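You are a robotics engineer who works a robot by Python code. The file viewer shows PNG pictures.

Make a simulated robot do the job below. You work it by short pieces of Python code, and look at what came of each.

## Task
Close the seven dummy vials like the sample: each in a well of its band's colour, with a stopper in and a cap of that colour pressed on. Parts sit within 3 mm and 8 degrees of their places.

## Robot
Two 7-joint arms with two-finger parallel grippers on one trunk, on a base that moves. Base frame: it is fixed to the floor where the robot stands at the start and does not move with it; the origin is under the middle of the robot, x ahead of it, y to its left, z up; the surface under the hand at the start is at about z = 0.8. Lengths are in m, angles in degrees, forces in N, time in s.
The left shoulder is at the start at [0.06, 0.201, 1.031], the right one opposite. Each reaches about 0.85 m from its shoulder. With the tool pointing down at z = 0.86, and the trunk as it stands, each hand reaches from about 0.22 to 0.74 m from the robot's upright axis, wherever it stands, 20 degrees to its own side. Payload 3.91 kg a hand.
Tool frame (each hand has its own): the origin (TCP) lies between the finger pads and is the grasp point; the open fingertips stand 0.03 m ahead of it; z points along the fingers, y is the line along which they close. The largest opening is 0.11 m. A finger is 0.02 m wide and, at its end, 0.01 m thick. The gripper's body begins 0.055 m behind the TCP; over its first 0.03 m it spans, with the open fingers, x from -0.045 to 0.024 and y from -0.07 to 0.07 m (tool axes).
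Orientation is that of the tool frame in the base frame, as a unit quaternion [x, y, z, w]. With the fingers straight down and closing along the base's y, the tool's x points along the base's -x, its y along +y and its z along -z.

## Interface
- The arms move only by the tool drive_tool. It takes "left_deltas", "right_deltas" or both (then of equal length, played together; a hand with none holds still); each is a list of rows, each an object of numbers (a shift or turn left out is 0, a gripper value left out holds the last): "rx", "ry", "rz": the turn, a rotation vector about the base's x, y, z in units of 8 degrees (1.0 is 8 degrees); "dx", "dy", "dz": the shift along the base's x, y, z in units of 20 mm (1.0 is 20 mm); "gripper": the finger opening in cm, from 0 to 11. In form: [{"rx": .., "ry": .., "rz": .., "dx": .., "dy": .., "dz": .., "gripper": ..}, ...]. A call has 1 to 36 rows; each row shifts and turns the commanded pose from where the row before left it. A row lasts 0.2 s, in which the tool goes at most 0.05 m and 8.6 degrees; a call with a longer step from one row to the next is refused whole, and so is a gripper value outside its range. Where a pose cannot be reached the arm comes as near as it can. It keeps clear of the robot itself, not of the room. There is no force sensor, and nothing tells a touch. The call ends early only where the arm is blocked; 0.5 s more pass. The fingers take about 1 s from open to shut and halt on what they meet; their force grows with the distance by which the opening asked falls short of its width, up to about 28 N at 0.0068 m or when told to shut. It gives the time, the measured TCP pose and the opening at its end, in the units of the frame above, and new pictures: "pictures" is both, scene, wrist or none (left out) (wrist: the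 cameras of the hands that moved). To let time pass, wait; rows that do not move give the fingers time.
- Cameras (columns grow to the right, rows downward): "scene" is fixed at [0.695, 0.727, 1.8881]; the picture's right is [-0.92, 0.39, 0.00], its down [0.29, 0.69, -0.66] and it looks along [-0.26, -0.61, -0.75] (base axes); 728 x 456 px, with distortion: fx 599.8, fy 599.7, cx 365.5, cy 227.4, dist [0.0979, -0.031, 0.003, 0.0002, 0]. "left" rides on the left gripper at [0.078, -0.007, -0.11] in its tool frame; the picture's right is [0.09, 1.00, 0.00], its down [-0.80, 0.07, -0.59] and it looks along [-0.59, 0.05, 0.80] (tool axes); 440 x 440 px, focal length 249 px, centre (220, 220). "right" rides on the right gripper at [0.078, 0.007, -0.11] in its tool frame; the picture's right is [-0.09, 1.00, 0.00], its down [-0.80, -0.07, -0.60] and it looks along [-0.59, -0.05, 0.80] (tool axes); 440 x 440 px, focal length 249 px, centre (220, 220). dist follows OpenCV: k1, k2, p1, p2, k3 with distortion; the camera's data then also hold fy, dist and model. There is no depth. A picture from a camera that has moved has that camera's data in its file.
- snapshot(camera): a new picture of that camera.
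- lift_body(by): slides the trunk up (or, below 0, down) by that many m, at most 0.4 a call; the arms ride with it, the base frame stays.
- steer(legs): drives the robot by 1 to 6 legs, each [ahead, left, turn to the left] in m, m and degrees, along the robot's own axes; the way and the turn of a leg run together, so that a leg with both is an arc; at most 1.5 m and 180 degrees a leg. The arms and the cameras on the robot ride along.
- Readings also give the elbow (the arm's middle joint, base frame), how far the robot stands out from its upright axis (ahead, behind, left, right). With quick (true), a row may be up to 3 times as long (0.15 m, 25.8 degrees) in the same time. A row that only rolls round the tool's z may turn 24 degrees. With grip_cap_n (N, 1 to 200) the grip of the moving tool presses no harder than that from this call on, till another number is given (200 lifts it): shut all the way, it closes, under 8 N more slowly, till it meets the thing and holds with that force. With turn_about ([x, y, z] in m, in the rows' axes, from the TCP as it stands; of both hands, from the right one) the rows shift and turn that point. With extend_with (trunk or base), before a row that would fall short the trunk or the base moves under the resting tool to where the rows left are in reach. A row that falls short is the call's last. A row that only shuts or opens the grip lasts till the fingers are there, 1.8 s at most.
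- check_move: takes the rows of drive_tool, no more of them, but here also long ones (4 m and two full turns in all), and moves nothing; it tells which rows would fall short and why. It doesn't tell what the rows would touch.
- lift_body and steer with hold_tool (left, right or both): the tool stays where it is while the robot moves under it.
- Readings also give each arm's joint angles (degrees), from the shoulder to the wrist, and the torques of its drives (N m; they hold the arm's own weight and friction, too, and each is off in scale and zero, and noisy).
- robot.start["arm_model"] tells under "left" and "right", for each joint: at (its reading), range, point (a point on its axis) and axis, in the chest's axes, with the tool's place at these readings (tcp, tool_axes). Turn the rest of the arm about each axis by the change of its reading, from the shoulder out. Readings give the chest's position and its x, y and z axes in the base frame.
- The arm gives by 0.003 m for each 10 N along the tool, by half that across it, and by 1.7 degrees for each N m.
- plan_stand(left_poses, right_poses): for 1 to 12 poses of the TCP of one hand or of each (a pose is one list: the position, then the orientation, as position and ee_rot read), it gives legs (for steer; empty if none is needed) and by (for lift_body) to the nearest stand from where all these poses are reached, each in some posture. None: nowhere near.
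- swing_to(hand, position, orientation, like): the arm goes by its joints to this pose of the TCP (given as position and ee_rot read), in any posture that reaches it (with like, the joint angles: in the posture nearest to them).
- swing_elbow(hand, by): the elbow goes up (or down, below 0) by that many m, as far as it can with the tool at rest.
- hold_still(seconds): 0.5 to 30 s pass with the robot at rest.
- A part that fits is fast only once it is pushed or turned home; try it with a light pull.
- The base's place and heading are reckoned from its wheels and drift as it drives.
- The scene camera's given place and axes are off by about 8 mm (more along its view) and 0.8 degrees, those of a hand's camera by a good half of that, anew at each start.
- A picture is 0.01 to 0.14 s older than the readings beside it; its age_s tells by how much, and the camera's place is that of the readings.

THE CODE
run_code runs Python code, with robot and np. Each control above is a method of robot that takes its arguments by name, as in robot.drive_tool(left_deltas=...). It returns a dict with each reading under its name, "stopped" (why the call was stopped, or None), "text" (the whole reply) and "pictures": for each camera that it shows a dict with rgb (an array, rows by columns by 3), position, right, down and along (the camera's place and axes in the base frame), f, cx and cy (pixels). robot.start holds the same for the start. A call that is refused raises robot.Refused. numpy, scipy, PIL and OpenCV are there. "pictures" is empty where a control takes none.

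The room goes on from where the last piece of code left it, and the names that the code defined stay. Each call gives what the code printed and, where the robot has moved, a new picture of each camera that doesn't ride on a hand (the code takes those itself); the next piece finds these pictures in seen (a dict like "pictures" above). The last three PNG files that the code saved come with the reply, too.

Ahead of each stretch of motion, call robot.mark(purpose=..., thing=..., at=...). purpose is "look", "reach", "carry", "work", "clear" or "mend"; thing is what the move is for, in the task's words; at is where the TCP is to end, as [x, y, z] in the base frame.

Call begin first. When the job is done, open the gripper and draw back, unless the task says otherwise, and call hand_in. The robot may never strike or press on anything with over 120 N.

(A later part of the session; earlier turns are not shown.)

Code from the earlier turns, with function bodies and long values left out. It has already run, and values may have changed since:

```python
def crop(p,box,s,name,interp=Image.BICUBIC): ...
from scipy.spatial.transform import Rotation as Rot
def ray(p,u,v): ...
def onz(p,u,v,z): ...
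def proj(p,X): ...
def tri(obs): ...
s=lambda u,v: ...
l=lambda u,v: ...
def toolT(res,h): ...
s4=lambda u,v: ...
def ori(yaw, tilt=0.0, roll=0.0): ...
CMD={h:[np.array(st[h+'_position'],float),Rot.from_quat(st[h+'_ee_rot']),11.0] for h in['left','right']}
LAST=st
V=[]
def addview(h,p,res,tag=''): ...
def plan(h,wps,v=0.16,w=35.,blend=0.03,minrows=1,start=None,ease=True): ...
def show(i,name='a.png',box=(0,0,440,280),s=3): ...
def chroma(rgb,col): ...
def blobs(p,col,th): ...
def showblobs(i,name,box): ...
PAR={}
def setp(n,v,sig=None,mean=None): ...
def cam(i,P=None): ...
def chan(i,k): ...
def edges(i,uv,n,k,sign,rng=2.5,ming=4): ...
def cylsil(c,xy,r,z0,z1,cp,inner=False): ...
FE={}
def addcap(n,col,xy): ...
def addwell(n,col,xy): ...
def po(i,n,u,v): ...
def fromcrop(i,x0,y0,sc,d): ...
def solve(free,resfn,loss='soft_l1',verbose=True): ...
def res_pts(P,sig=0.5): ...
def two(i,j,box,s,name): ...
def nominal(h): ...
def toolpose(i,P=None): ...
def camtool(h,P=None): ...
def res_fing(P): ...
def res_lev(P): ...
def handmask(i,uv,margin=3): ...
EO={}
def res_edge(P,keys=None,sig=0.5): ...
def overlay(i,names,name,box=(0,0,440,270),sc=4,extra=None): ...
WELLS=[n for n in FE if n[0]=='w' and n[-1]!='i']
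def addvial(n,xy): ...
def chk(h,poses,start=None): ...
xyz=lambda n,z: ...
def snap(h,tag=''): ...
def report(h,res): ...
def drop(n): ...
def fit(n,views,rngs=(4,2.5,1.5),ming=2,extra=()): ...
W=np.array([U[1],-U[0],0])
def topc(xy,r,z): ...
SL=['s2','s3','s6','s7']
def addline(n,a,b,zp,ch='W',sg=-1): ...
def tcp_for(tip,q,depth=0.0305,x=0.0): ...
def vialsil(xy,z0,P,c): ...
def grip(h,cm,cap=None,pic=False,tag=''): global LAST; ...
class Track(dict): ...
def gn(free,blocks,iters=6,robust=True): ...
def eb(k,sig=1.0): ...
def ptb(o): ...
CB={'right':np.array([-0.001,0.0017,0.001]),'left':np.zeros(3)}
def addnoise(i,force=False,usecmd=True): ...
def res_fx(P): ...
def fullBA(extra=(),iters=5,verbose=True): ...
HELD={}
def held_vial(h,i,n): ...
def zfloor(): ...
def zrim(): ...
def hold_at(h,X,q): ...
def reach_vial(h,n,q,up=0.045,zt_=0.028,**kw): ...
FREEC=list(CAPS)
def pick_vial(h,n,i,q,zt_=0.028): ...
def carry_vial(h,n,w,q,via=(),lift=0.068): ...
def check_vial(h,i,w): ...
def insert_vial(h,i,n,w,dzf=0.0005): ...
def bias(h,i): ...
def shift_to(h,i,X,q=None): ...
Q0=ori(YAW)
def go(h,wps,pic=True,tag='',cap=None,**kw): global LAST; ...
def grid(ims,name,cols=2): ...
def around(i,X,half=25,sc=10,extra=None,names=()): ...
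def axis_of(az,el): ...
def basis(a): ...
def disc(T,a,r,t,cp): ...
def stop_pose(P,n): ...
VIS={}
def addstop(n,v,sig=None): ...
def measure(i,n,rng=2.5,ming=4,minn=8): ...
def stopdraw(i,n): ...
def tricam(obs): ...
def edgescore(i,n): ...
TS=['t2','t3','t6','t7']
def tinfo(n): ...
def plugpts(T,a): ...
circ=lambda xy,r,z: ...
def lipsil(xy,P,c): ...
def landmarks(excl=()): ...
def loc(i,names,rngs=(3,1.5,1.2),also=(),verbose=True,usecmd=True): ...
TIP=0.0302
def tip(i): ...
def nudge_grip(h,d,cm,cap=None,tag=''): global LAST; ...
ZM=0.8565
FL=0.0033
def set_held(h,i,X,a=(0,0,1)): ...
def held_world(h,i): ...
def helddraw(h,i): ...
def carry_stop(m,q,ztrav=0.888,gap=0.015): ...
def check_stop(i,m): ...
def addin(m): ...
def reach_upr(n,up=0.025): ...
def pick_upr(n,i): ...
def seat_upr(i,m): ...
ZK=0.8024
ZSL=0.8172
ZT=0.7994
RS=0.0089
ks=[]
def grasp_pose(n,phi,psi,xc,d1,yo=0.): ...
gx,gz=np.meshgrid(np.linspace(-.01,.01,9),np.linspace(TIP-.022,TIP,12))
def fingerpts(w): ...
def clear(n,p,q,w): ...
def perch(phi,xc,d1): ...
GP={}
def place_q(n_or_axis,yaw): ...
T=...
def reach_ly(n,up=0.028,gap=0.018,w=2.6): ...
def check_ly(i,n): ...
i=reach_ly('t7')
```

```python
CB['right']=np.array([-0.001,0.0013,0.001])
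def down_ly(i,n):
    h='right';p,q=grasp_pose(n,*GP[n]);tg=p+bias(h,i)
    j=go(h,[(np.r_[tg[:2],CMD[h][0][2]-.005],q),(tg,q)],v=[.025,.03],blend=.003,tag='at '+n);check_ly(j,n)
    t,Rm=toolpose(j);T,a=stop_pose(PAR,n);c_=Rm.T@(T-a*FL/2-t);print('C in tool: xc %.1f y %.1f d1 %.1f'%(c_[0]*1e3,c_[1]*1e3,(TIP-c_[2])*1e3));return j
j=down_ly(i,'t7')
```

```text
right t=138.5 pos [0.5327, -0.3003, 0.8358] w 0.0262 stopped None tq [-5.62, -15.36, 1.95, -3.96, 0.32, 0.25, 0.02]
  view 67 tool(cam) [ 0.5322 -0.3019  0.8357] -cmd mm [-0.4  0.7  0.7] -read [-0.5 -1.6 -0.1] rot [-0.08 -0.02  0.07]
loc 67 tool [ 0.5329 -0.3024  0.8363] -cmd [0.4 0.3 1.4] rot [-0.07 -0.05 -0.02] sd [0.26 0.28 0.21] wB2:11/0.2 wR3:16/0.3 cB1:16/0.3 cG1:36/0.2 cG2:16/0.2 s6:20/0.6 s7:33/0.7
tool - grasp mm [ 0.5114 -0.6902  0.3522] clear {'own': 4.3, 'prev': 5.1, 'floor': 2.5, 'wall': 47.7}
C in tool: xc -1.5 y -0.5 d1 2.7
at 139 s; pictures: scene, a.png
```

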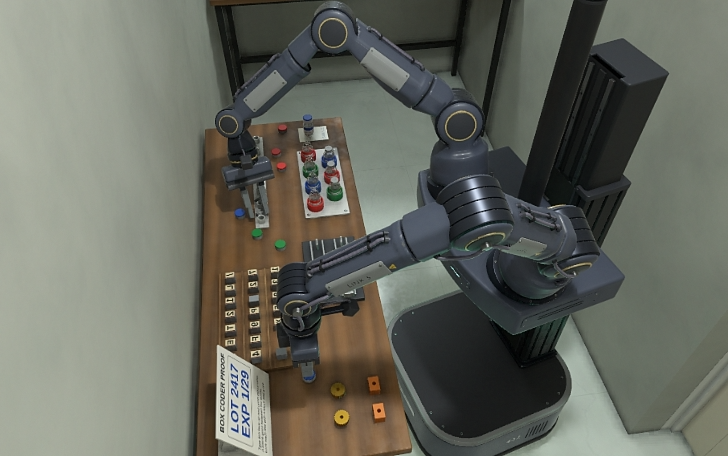

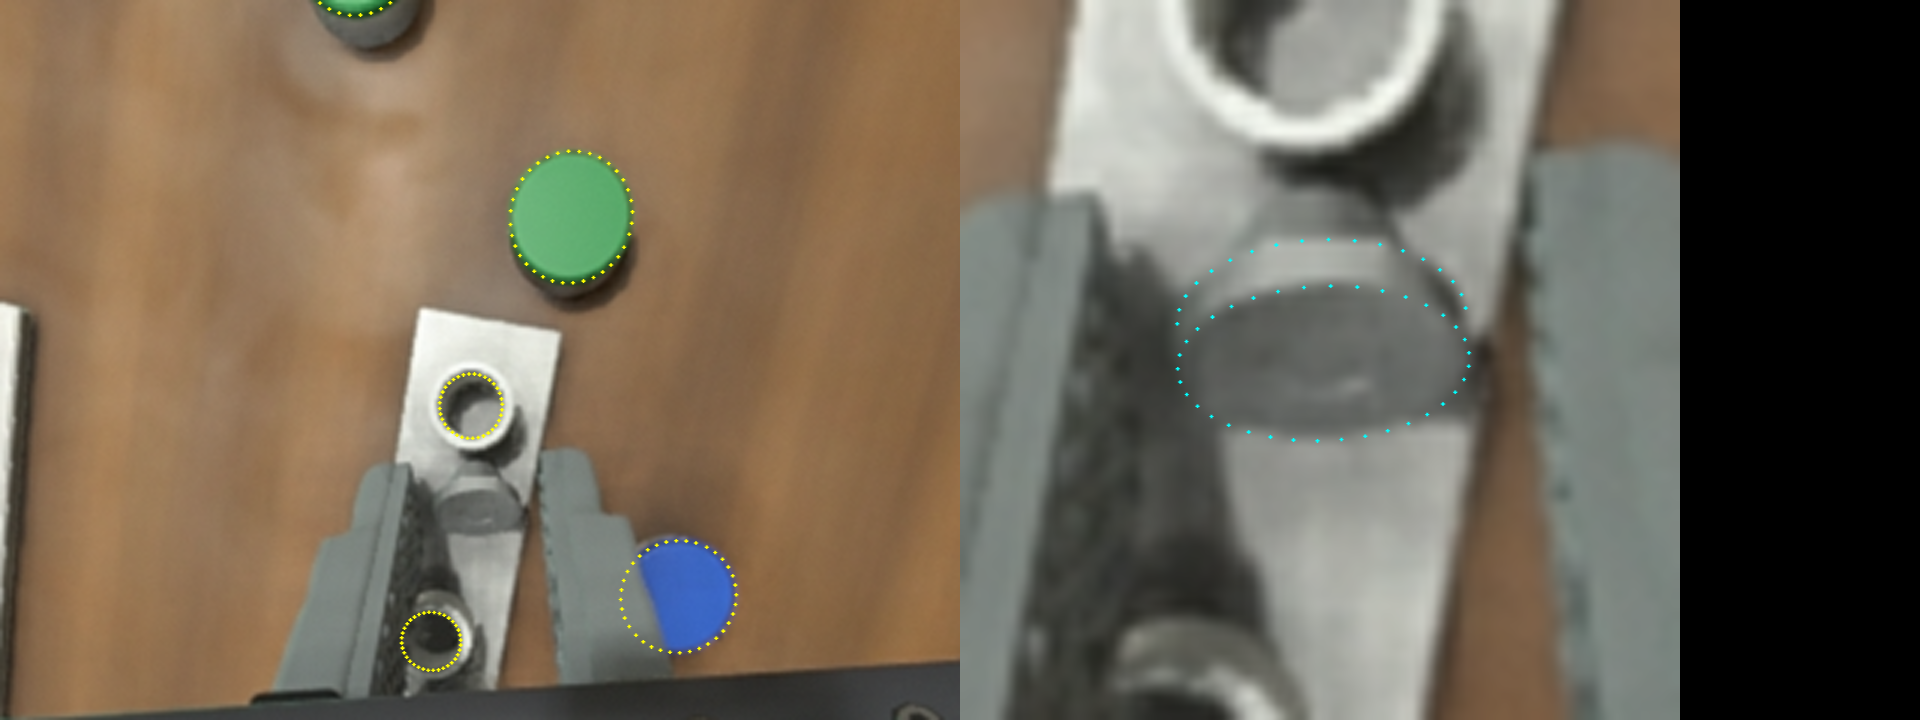

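```python
def fit_held(i,prior_sd=(.0006,.0004,.0005,.12,.08),rngs=(2,1.3,1.0)):
    """refine the held stopper's pose in the tool frame from view i"""
    h='right';a0=HELD[h+'a'];setp('hs',np.r_[HELD[h],np.arctan2(-a0[0],-a0[2]),a0[1]],prior_sd)
    def pose(P):
        v=P['hs'];t,Rm=toolpose(i,P);a=np.array([-np.sin(v[3]),v[4],-np.cos(v[3])]);a/=np.linalg.norm(a);return t+Rm@v[:3],Rm@a,a
    FE['hs']=(lambda P,c:disc(*pose(P)[:2],*P['stp'],c['position'])[:2],'L',0)
    def vis(P,c):
        X,_,v=disc(*pose(P)[:2],*P['stp'],c['position']);t,Rm=toolpose(i,P);return v&(np.abs((X-t)@Rm[:,1])<0.0078)
    VIS['hs']=vis;V[i]['mask']=np.full((880,880),99.)
    for rg in rngs:
        measure(i,'hs',rng=rg,ming=2)
        if (i,'hs') not in EO: print('held: no edges');V[i].pop('mask');return
        sd=gn(['hs'],[eb((i,'hs'),.6)])
    print('held fit xyz',np.round(PAR['hs'][:3]*1e3,1),'phi %.1f side %.1f'%(np.degrees(PAR['hs'][3]),np.degrees(PAR['hs'][4])),'sd',np.round(np.degrees(sd['hs'][3:]),1),'n',EO[(i,'hs')][2].sum(),'rms %.2f'%res_edge(PAR,[(i,'hs')],1).std())
    EO.pop((i,'hs'));V[i].pop('mask');HELD[h]=PAR['hs'][:3].copy();HELD[h+'a']=pose(PAR)[2]
def close_ly(j,n,cap=10):
    h='right';p,q=grasp_pose(n,*GP[n]);d=p-toolpose(j)[0];assert np.linalg.norm(d)<.003
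    d=d*0.75 if np.linalg.norm(d)>.0006 else d*0
    k=nudge_grip(h,d,0,cap=cap,tag='held '+n);loc(k,landmarks());set_held(h,k,*stop_pose(PAR,n));HELD[h][1]=0
    im=around(k,PAR[n][:3],32,10,extra=stopdraw(k,n));fit_held(k)
    grid([im,around(k,PAR[n][:3],32,10,extra=helddraw(h,k))],'d.png');return k
k=close_ly(j,'t7')
```

```text
right t=139.8 pos [0.5311, -0.2994, 0.8368] w 0.018 stopped None tq [-5.56, -15.15, 1.93, -4.34, 0.36, 0.39, 0.04]
  view 68 tool(cam) [ 0.5309 -0.2992  0.8358] -cmd mm [-1.3  3.   1.1] -read [-0.2  0.2 -1. ] rot [0.09 0.27 0.09]
loc 68 tool [ 0.5326 -0.3006  0.8359] -cmd [0.4 1.5 1.2] rot [ 0.03  0.09 -0.01] sd [0.26 0.28 0.21] wB2:11/0.1 wR3:16/0.2 cB1:22/0.2 cG1:36/0.2 cG2:18/0.2 s6:10/0.5 s7:34/0.6
held [-0.0037 -0.0002  0.0249] [-0.4689 -0.0008 -0.8832]
held fit xyz [-3.6  0.2 24.9] phi 27.5 side -0.5 sd [0.7 1.4] n 31 rms 0.24
at 140 s; pictures: scene, d.png
```

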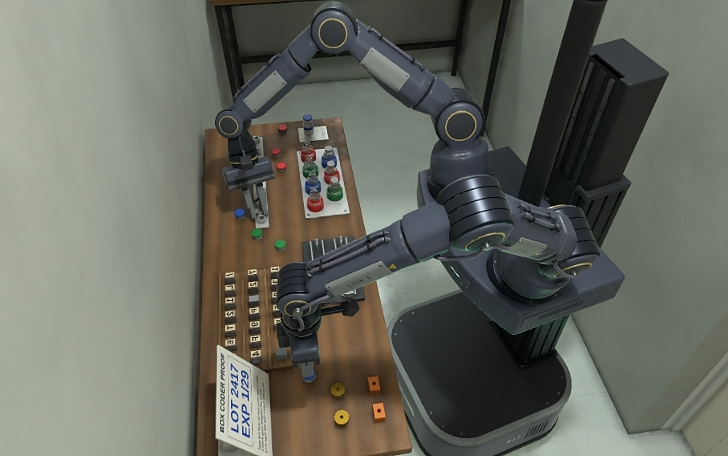

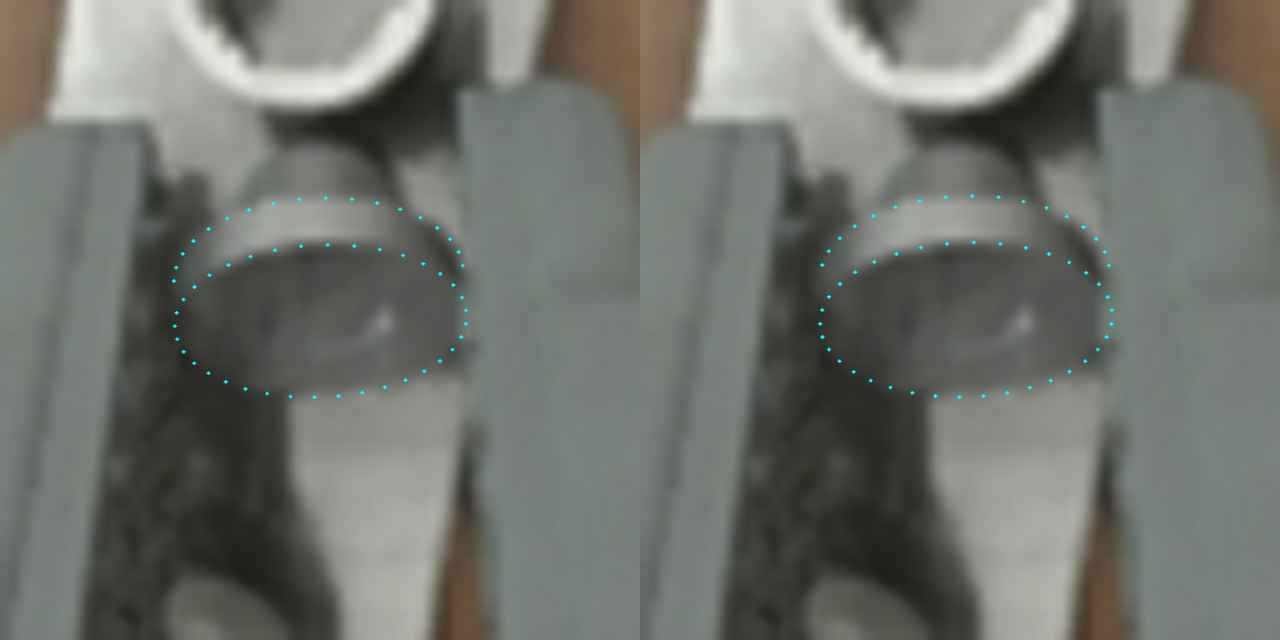

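```python
def check_stop(i,m,fit=False):
    loc(i,landmarks())
    if fit: fit_held(i,(.0004,.0003,.0004,.08,.05))
    T,a=held_world('right',i);tp=T-a*0.0098
    print('stopper top - mouth mm',(T-xyz(m,ZM))*1000,'plug tip',(tp-xyz(m,ZM))*1000,'tilt deg',np.degrees(a[:2]))
    grid([overlay(i,WELLS,None,sc=3,box=(60,20,380,260)),around(i,T-[0,0,.005],36,10,extra=helddraw('right',i)+[circ(PAR[m],.0097,ZM)[::2]])],'a.png')
def carry_ly(m,yaw,gap=0.016):
    h='right';p0=CMD[h][0];q=place_q(HELD[h+'a'],yaw);hv=hold_at(h,xyz(m,ZM+gap),q)-CB[h]
    robot.mark(purpose='carry',thing='stopper',at=list(hold_at(h,xyz(m,ZM+FL),q)))
    z=0.916
    i=go(h,[(p0+[0,0,.02],),(np.r_[p0[:2],z-.01],),(np.r_[hv[:2],z],q),(hv,)],v=[.05,.12,.15,.04],w=35,blend=.025,tag='hover '+m)
    check_stop(i,m,True);return i
i=carry_ly('mR3',-65);print(LAST['right_joint angles'])
```

```text
right t=144.4 pos [0.3906, -0.253, 0.8919] w 0.018 stopped None tq [-3.11, -6.87, 0.17, -3.54, -0.46, 0.27, -0.01]
  view 69 tool(cam) [ 0.3901 -0.255   0.8934] -cmd mm [-0.1  0.7  1.5] -read [-0.5 -2.   1.5] rot [ 0.16 -0.04 -0.01]
loc 69 tool [ 0.3902 -0.2539  0.8922] -cmd [0.  1.8 0.3] rot [ 0.12  0.02 -0.02] sd [0.27 0.21 0.26] wR1:20/0.7 wG1:18/0.6 wB2:22/0.6 wR3:25/0.3 wB1:18/0.5 wR2:20/0.5 wG2:26/0.4 cB1:36/0.2 cG1:36/0.3 cG2:12/0.2 s3:27/0.5 s6:36/0.4 s7:36/0.3
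held fit xyz [-3.6  0.1 25. ] phi 28.1 side -0.3 sd [0.7 1.2] n 27 rms 0.27
stopper top - mouth mm [ 0.8757  0.4799 15.1406] plug tip [0.7867 0.5825 5.3416] tilt deg [ 0.52 -0.6 ]
[-30.9, 27.6, -25.6, 126.3, -61.2, 40.2, 123.7]
at 144 s; pictures: scene, a.png
```

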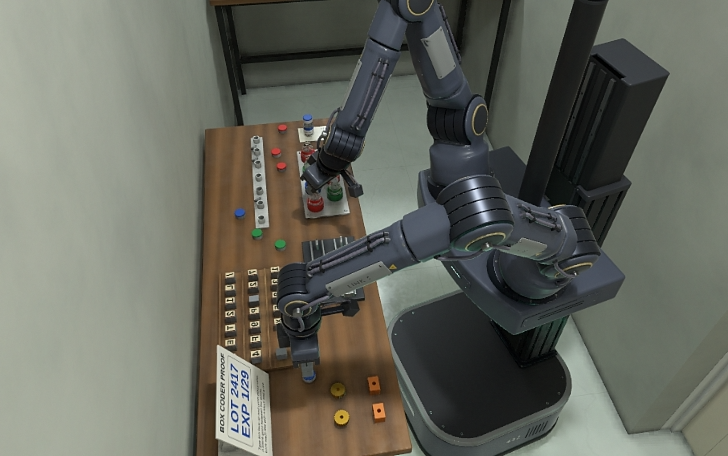

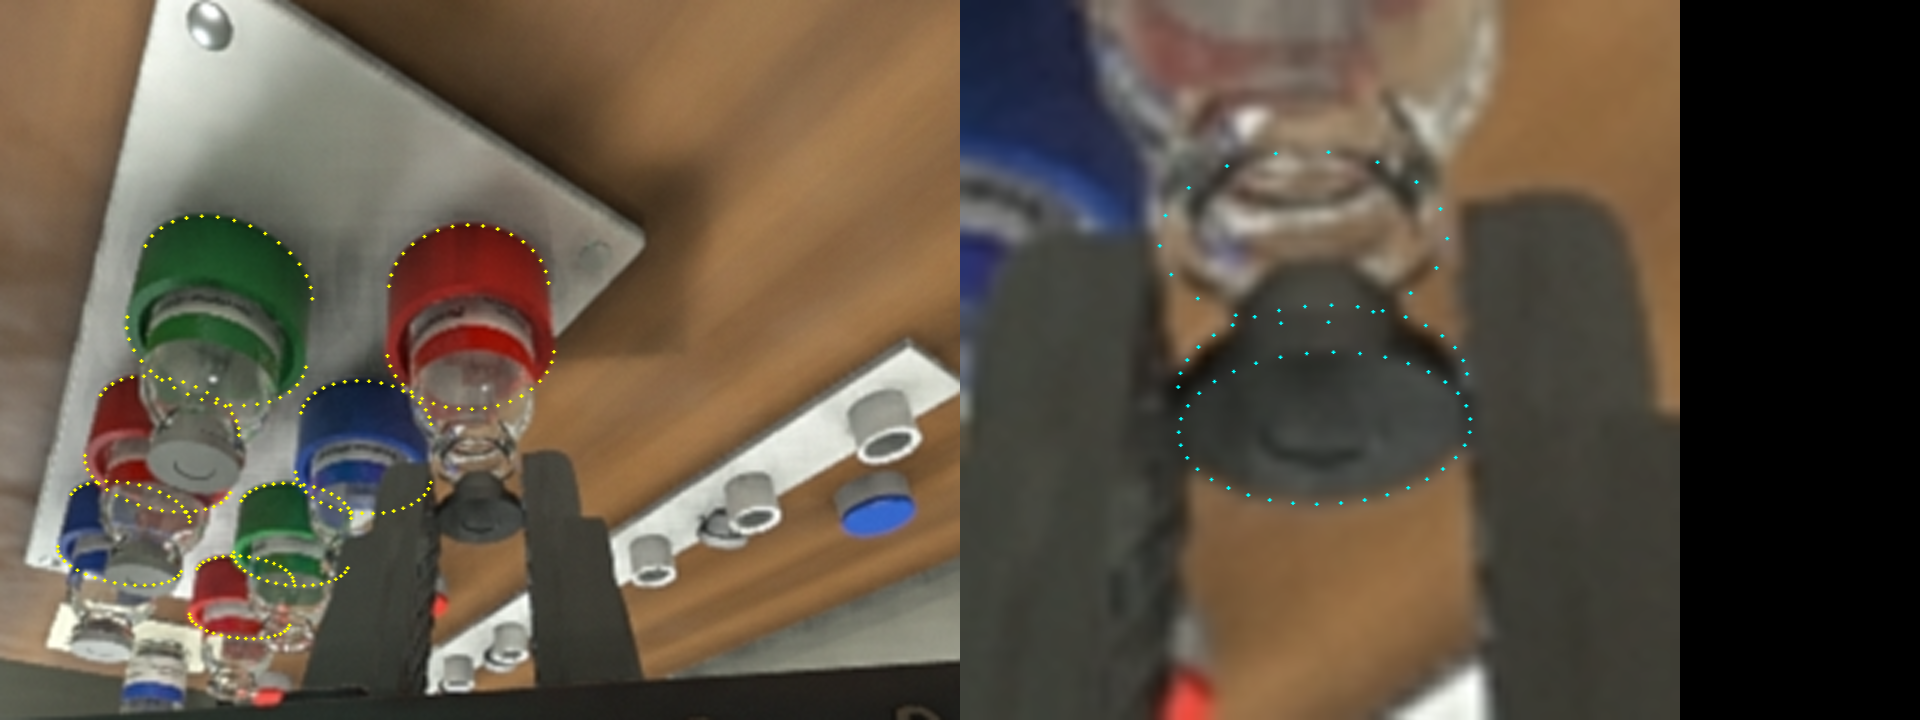

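```python
def insert_ly(i,m,above=0.0025):
    h='right';tg=shift_to(h,i,xyz(m,ZM+FL+above));mid=np.r_[tg[:2],CMD[h][0][2]-.003]
    j=go(h,[(mid,),(tg,)],v=[.008,.012],blend=.001,tag='in '+m);check_stop(j,m,True);return j
j=insert_ly(i,'mR3')
```

```text
right t=146.1 pos [0.3895, -0.2537, 0.8866] w 0.0181 stopped None tq [-2.04, -5.84, -0.15, -2.5, -0.15, -0.13, 0.01]
  view 70 tool(cam) [ 0.3896 -0.2543  0.885 ] -cmd mm [0.3 1.8 3.2] -read [ 0.1 -0.6 -1.6] rot [ 0.08 -0.09  0.02]
loc 70 tool [ 0.3894 -0.2535  0.885 ] -cmd [0.2 2.7 3.1] rot [ 0.04 -0.04 -0.02] sd [0.27 0.21 0.25] wR1:21/0.5 wG1:17/0.6 wB2:19/0.5 wR3:27/0.4 wB1:14/0.5 wR2:21/0.6 wG2:27/0.4 cB1:36/0.2 cG1:36/0.3 cG2:9/0.1 s3:30/0.5 s6:36/0.4 s7:36/0.3
held fit xyz [-3.6  0.  25. ] phi 28.1 side 0.0 sd [0.7 1.2] n 27 rms 0.23
stopper top - mouth mm [0.1649 0.9075 7.8808] plug tip [ 0.041   0.9785 -1.9181] tilt deg [ 0.7244 -0.4151]
at 146 s; pictures: scene, a.png
```

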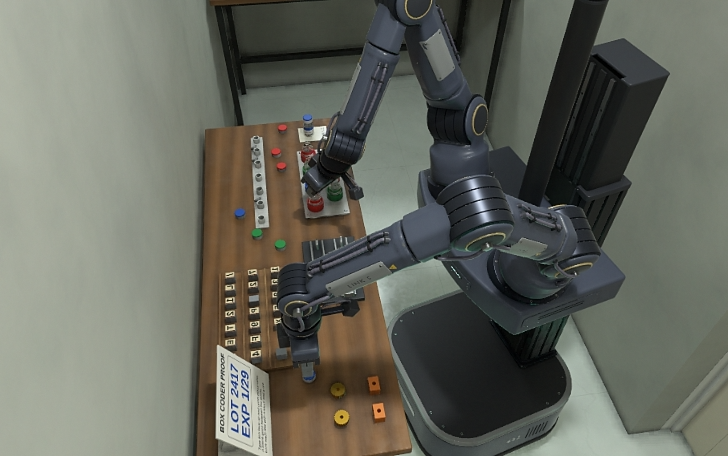

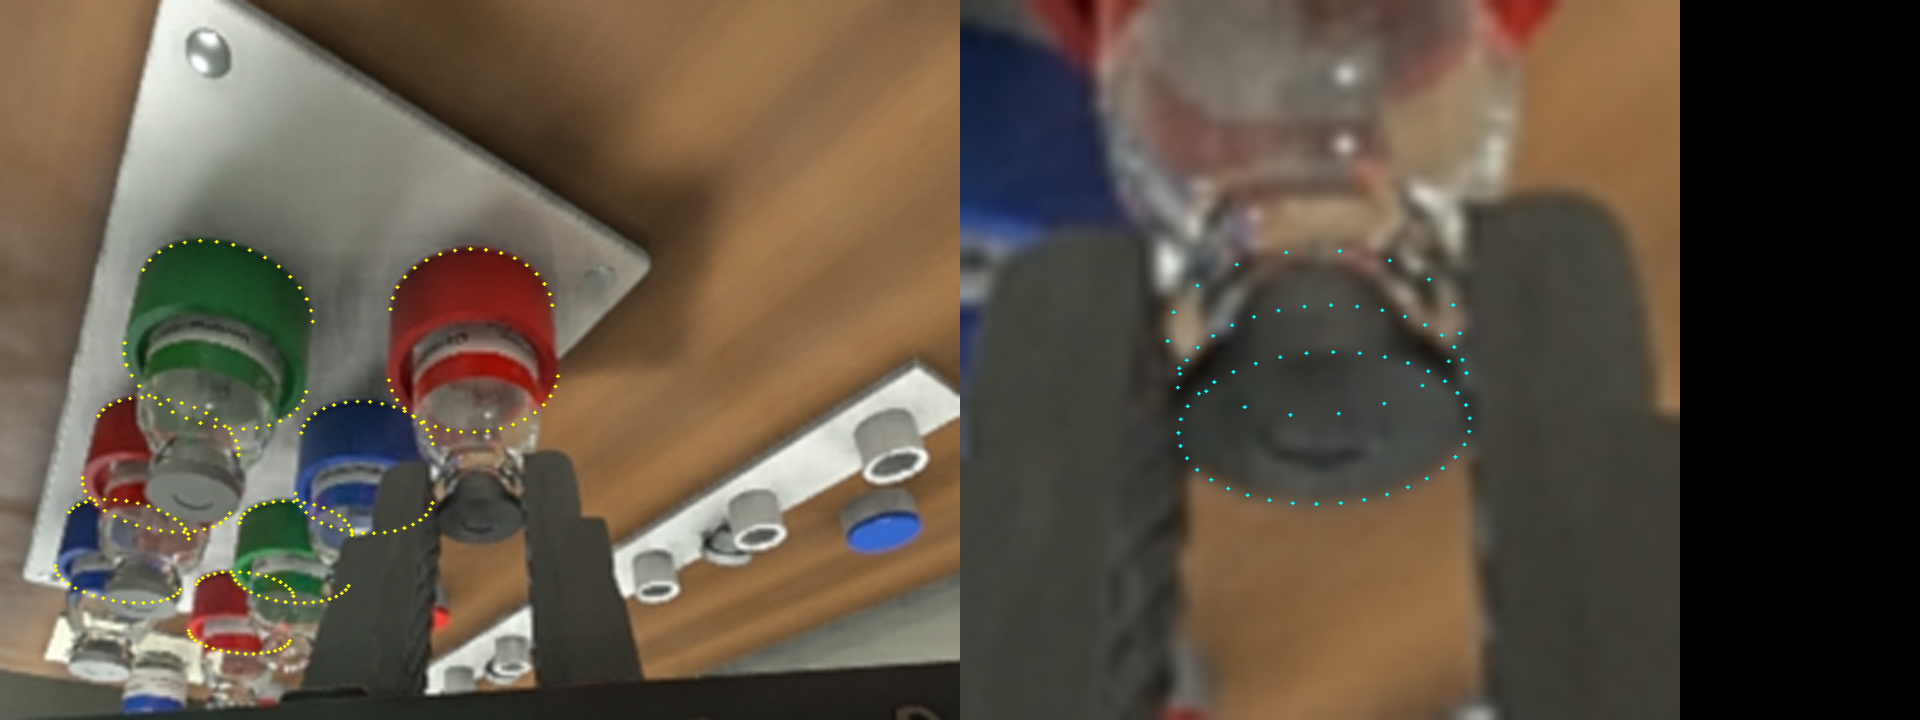

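```python
def release_ly(m):
    robot.mark(purpose='clear',thing='stopper',at=list(CMD['right'][0]))
    k=nudge_grip('right',[0,0,0],2.6,tag='released '+m);loc(k,landmarks());n=addin(m)
    grid([overlay(k,WELLS,None,sc=3,box=(60,20,380,260)),around(k,PAR[n][:3],36,10,extra=stopdraw(k,n))],'d.png');return k
k=release_ly('mR3')
```

```text
right t=146.9 pos [0.3904, -0.2539, 0.8841] w 0.0257 stopped None tq [-3.82, -7.84, 0.17, -2.7, -0.42, 0.4, 0.03]
  view 71 tool(cam) [ 0.3899 -0.2553  0.8834] -cmd mm [0.6 0.9 1.5] -read [-0.5 -1.4 -0.7] rot [-0.02 -0.05 -0.04]
loc 71 tool [ 0.3902 -0.2542  0.8825] -cmd [0.9 2.  0.6] rot [ 0.04 -0.01  0.01] sd [0.27 0.21 0.25] wR1:17/0.4 wG1:16/0.4 wB2:18/0.4 wR3:26/0.3 wB1:13/0.5 wR2:17/0.6 wG2:28/0.4 cR3:15/0.3 cB1:36/0.2 cG1:36/0.3 cG2:8/0.2 s3:27/0.6 s6:36/0.4 s7:36/0.3
at 147 s; pictures: scene, d.png
```

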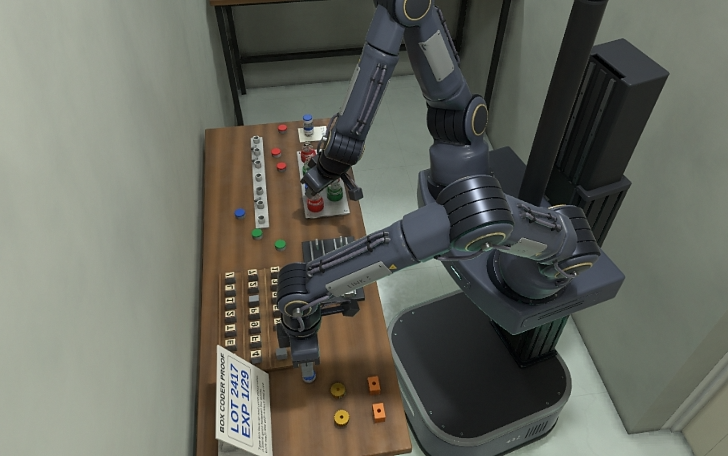

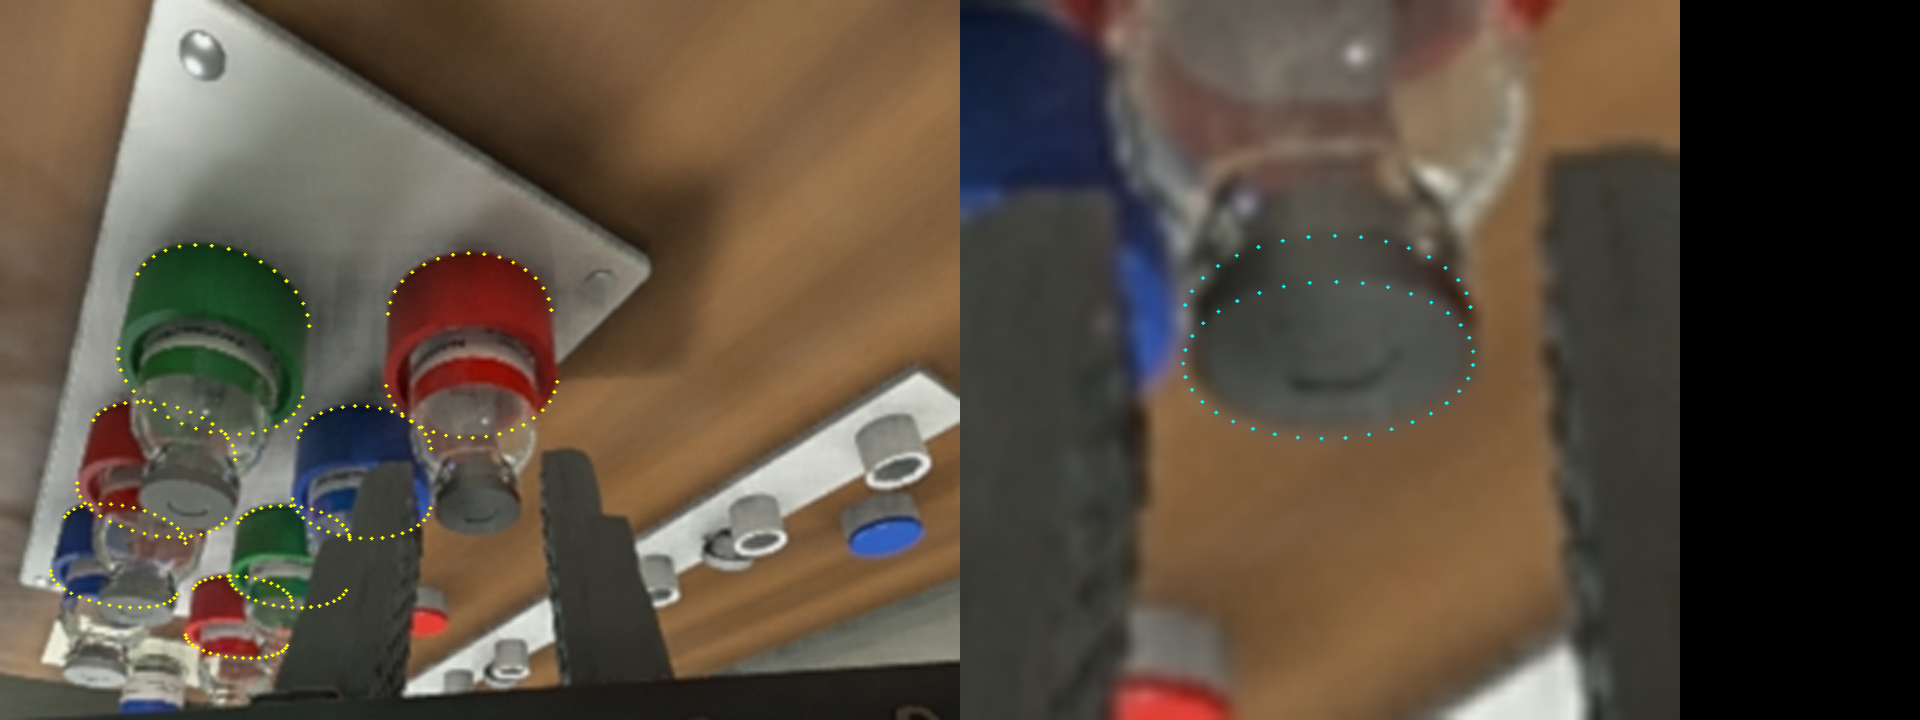

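```python
def fit_in(n,views,rngs=(2,1.3,1.0)):
    for rg in rngs:
        for i in views: measure(i,n,rng=rg,ming=2.5)
        ks=[(i,n) for i in views if (i,n) in EO]
        sd=gn([n],[eb(k,.7) for k in ks])
    print(n,'xy-well',np.round((PAR[n][:2]-PAR['w'+n[1:]])*1e3,1),'z %.4f'%PAR[n][2],'tilt',np.round(np.degrees(PAR[n][3:]),1),'sd',np.round(sd[n][:3]*1e3,2),np.round(np.degrees(sd[n][3:]),1),len(ks));drop(n)
fit_in('iB1',[52,56,57,58,62,69,71]);fit_in('iR2',[58,62,63,64,65,69,70,71]);fit_in('iG2',[65,69,70,71]);fit_in('iR3',[71])
GP['t6']=(32,-7,0.,.003)
p,q=grasp_pose('t6',*GP['t6']);print(clear('t6',p,q,.026))
i=reach_ly('t6',up=0.032);print(LAST['right_joint angles'])
```

```text
iB1 xy-well [-0.3  0.6] z 0.8592 tilt [-0.6  1.2] sd [0.05 0.07 0.09] [0.6 0.5] 7
iR2 xy-well [0.4 0. ] z 0.8591 tilt [-1.1  0.9] sd [0.05 0.07 0.08] [0.6 0.4] 8
iG2 xy-well [-0.9  0.9] z 0.8593 tilt [0.3 0.2] sd [0.06 0.11 0.09] [0.6 0.5] 4
iR3 xy-well [ 0.7 -0.5] z 0.8593 tilt [-0.2 -0.3] sd [0.32 0.79 0.56] [1.4 1. ] 1
{'own': np.float64(0.0021931073306622976), 'prev': np.float64(0.0029490643728348745), 'floor': np.float64(0.0021210894148457975), 'wall': np.float64(0.01630728664947978)}
right t=150.1 pos [0.5281, -0.3469, 0.8533] w 0.0257 stopped None tq [-6.27, -15.98, 1.33, -4.88, 0.21, 0.33, 0.05]
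  view 72 tool(cam) [ 0.528  -0.3491  0.8535] -cmd mm [-0.6  0.   0.3] -read [-0.1 -2.2  0.2] rot [ 0.09 -0.01  0.04]
loc 72 tool [ 0.5286 -0.3495  0.854 ] -cmd [ 0.  -0.4  0.8] rot [ 0.06 -0.05  0.02] sd [0.25 0.26 0.22] wR1:9/0.1 wG1:22/0.4 wB2:29/0.4 wR3:25/0.5 wG2:11/0.5 cB1:36/0.4 cG1:23/0.2 s6:36/0.5 s7:36/0.5
tool - grasp mm [ 1.0253 -1.6938 17.789 ] clear {'own': 12.6, 'prev': 9.1, 'floor': 19.4, 'wall': 15.0}
[18.6, 49.9, -5.9, 65.1, 1.3, 75.2, 55.5]
at 150 s; pictures: scene, a.png
```

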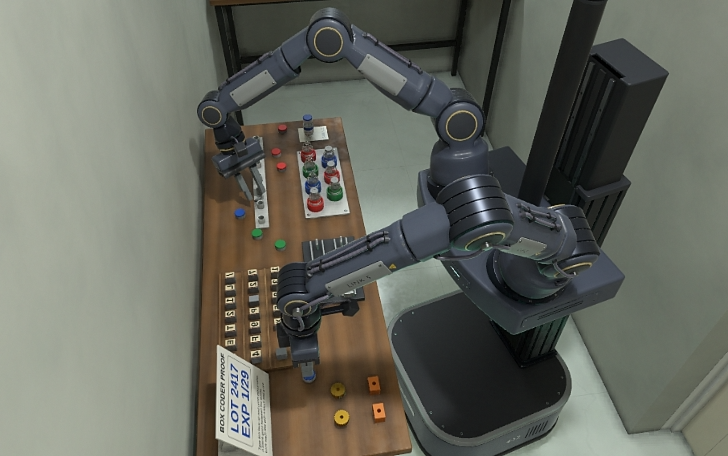

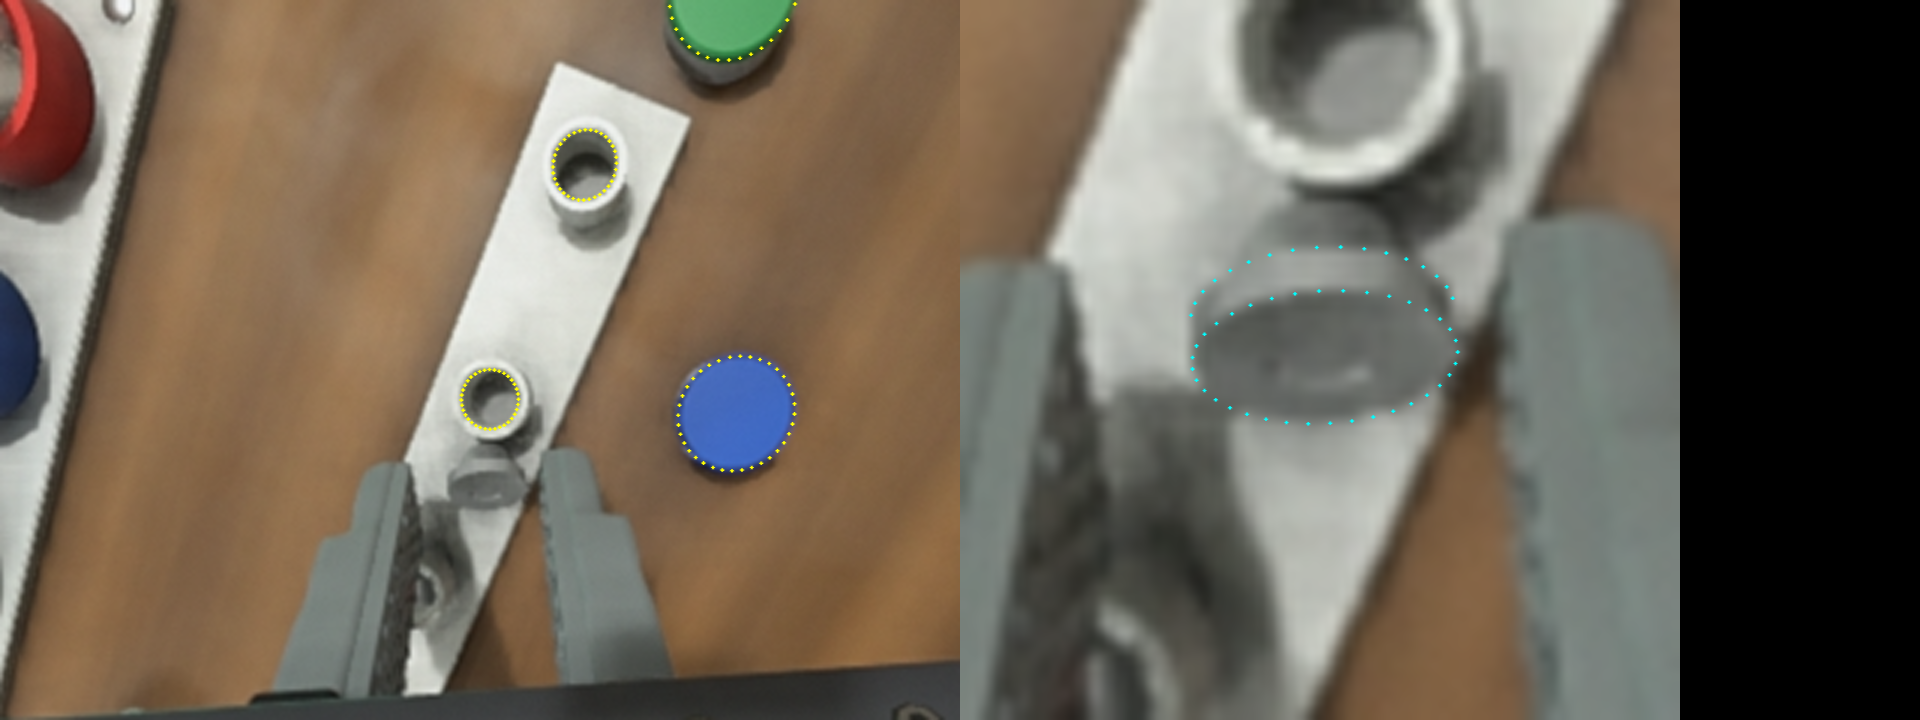

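```python
j=down_ly(i,'t6')
```

```text
right t=151.5 pos [0.526, -0.3467, 0.8366] w 0.0257 stopped None tq [-6.15, -16.19, 1.41, -4.8, 0.23, 0.33, 0.04]
  view 73 tool(cam) [ 0.526  -0.3469  0.8363] -cmd mm [-1.6  0.5  1.2] -read [-0.  -0.2 -0.3] rot [ 0.03 -0.01 -0.04]
loc 73 tool [ 0.5274 -0.3471  0.8369] -cmd [-0.2  0.3  1.7] rot [ 0.1  -0.07 -0.02] sd [0.24 0.26 0.2 ] wG1:18/0.3 wB2:18/0.3 wR3:19/0.4 cB1:36/0.3 cG1:18/0.2 s6:35/0.7 s7:33/0.4
tool - grasp mm [-0.2063  0.6983  0.7425] clear {'own': 1.6, 'prev': 3.9, 'floor': 2.5, 'wall': 16.8}
C in tool: xc -1.0 y 0.1 d1 2.6
at 152 s; pictures: scene, a.png
```

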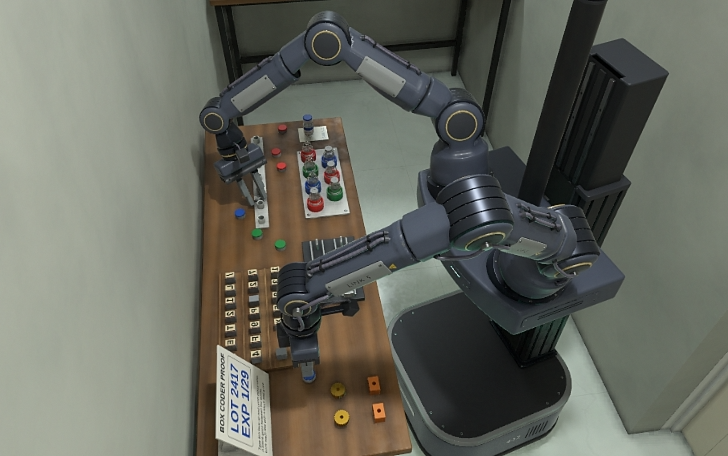

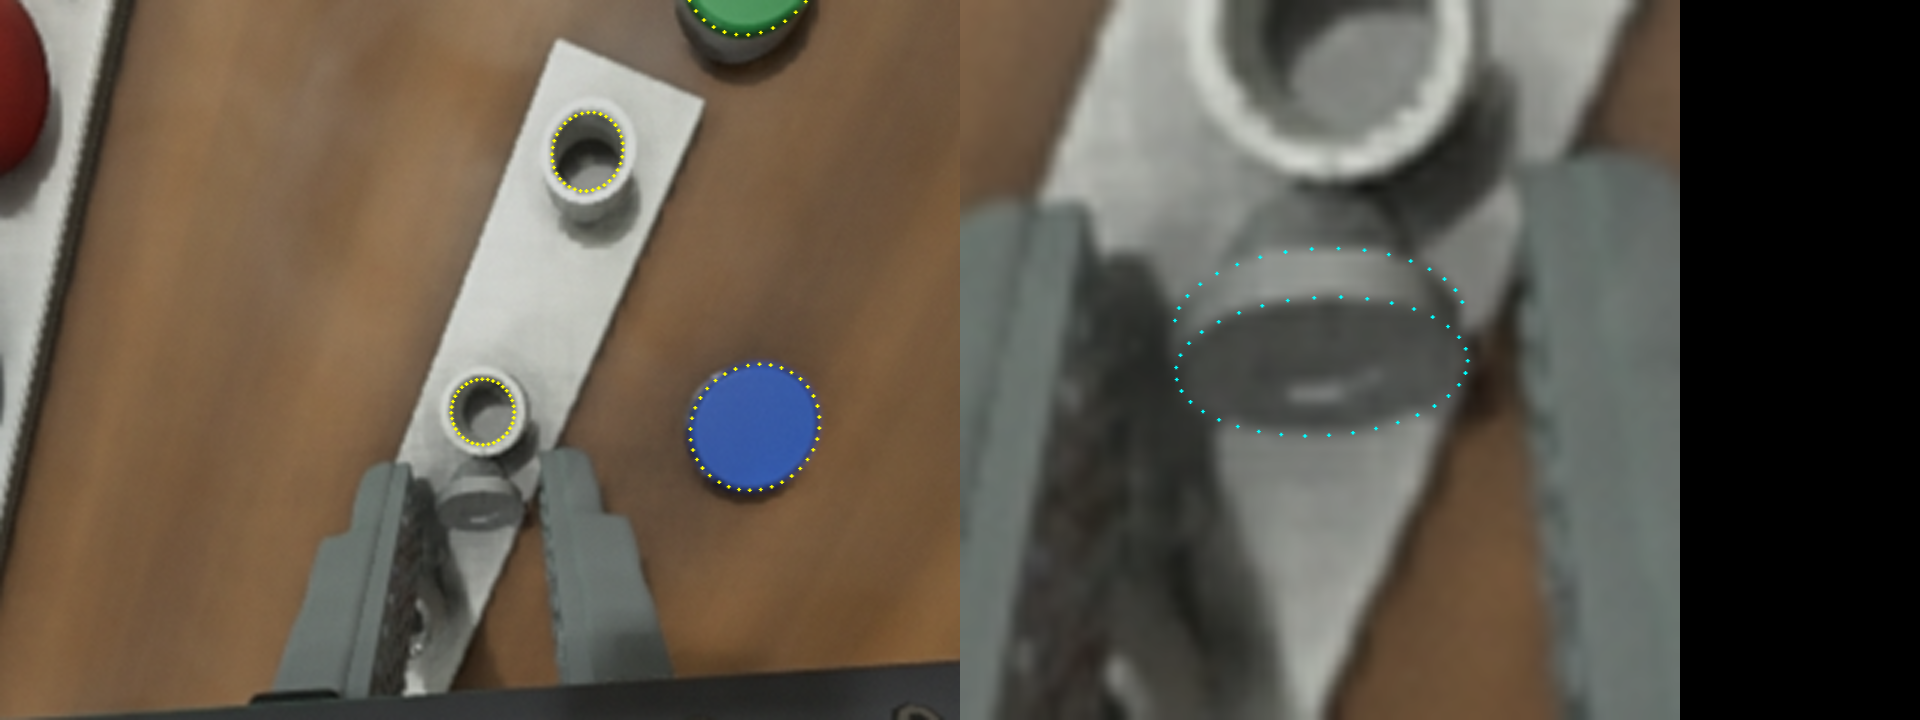

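```python
k=close_ly(j,'t6')
assert .017<LAST['right_width']<.0192 and abs(np.degrees(PAR['hs'][3])-32)<5 and abs(np.degrees(PAR['hs'][4]))<4
i=carry_ly('mB2',-55);print(LAST['right_joint angles'])
```

```text
right t=153.0 pos [0.5282, -0.3466, 0.8348] w 0.0182 stopped None tq [-6.0, -16.02, 1.34, -4.79, 0.21, 0.51, 0.02]
  view 74 tool(cam) [ 0.526  -0.3467  0.8351] -cmd mm [-1.7  1.2  0.5] -read [-2.2 -0.1  0.3] rot [ 0.17  0.2  -0.02]
loc 74 tool [ 0.5283 -0.3479  0.8359] -cmd [0.6 0.1 1.3] rot [ 0.14  0.05 -0.01] sd [0.24 0.26 0.21] wG1:17/0.3 wB2:18/0.3 wR3:18/0.4 cB1:36/0.3 cG1:17/0.3 s6:35/0.6 s7:36/0.4
held [-0.0007 -0.0007  0.0257] [-0.5277 -0.0002 -0.8494]
held fit xyz [-0.2  0.1 25.9] phi 31.6 side 1.3 sd [0.7 1.3] n 30 rms 0.25
right t=157.0 pos [0.3741, -0.3143, 0.8947] w 0.0182 stopped None tq [-2.71, -5.64, 0.27, -2.79, -0.45, 0.29, 0.06]
  view 75 tool(cam) [ 0.3746 -0.3132  0.8944] -cmd mm [1.2 2.5 1. ] -read [ 0.5  1.1 -0.3] rot [ 0.07  0.17 -0.01]
loc 75 tool [ 0.3744 -0.3139  0.8941] -cmd [1.  1.9 0.7] rot [ 0.05  0.2  -0.01] sd [0.18 0.15 0.25] wR1:17/0.3 wG1:17/0.5 wB2:22/0.6 wR3:26/0.3 wB1:21/0.6 wR2:23/0.5 wG2:14/0.5 cR1:36/0.3 cB1:36/0.2 s2:13/0.4 s3:21/0.6 s6:36/0.3 s7:36/0.3 smp:36/0.4
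held fit xyz [-0.3  0.3 25.9] phi 30.7 side -1.5 sd [0.8 1.1] n 26 rms 0.38
stopper top - mouth mm [ 2.1692  0.7141 15.7103] plug tip [2.617  0.8757 5.9218] tilt deg [-2.6183 -0.9451]
[-25.0, 19.9, -30.9, 134.5, -86.1, 32.3, 127.4]
at 157 s; pictures: scene, d.png, a.png
```

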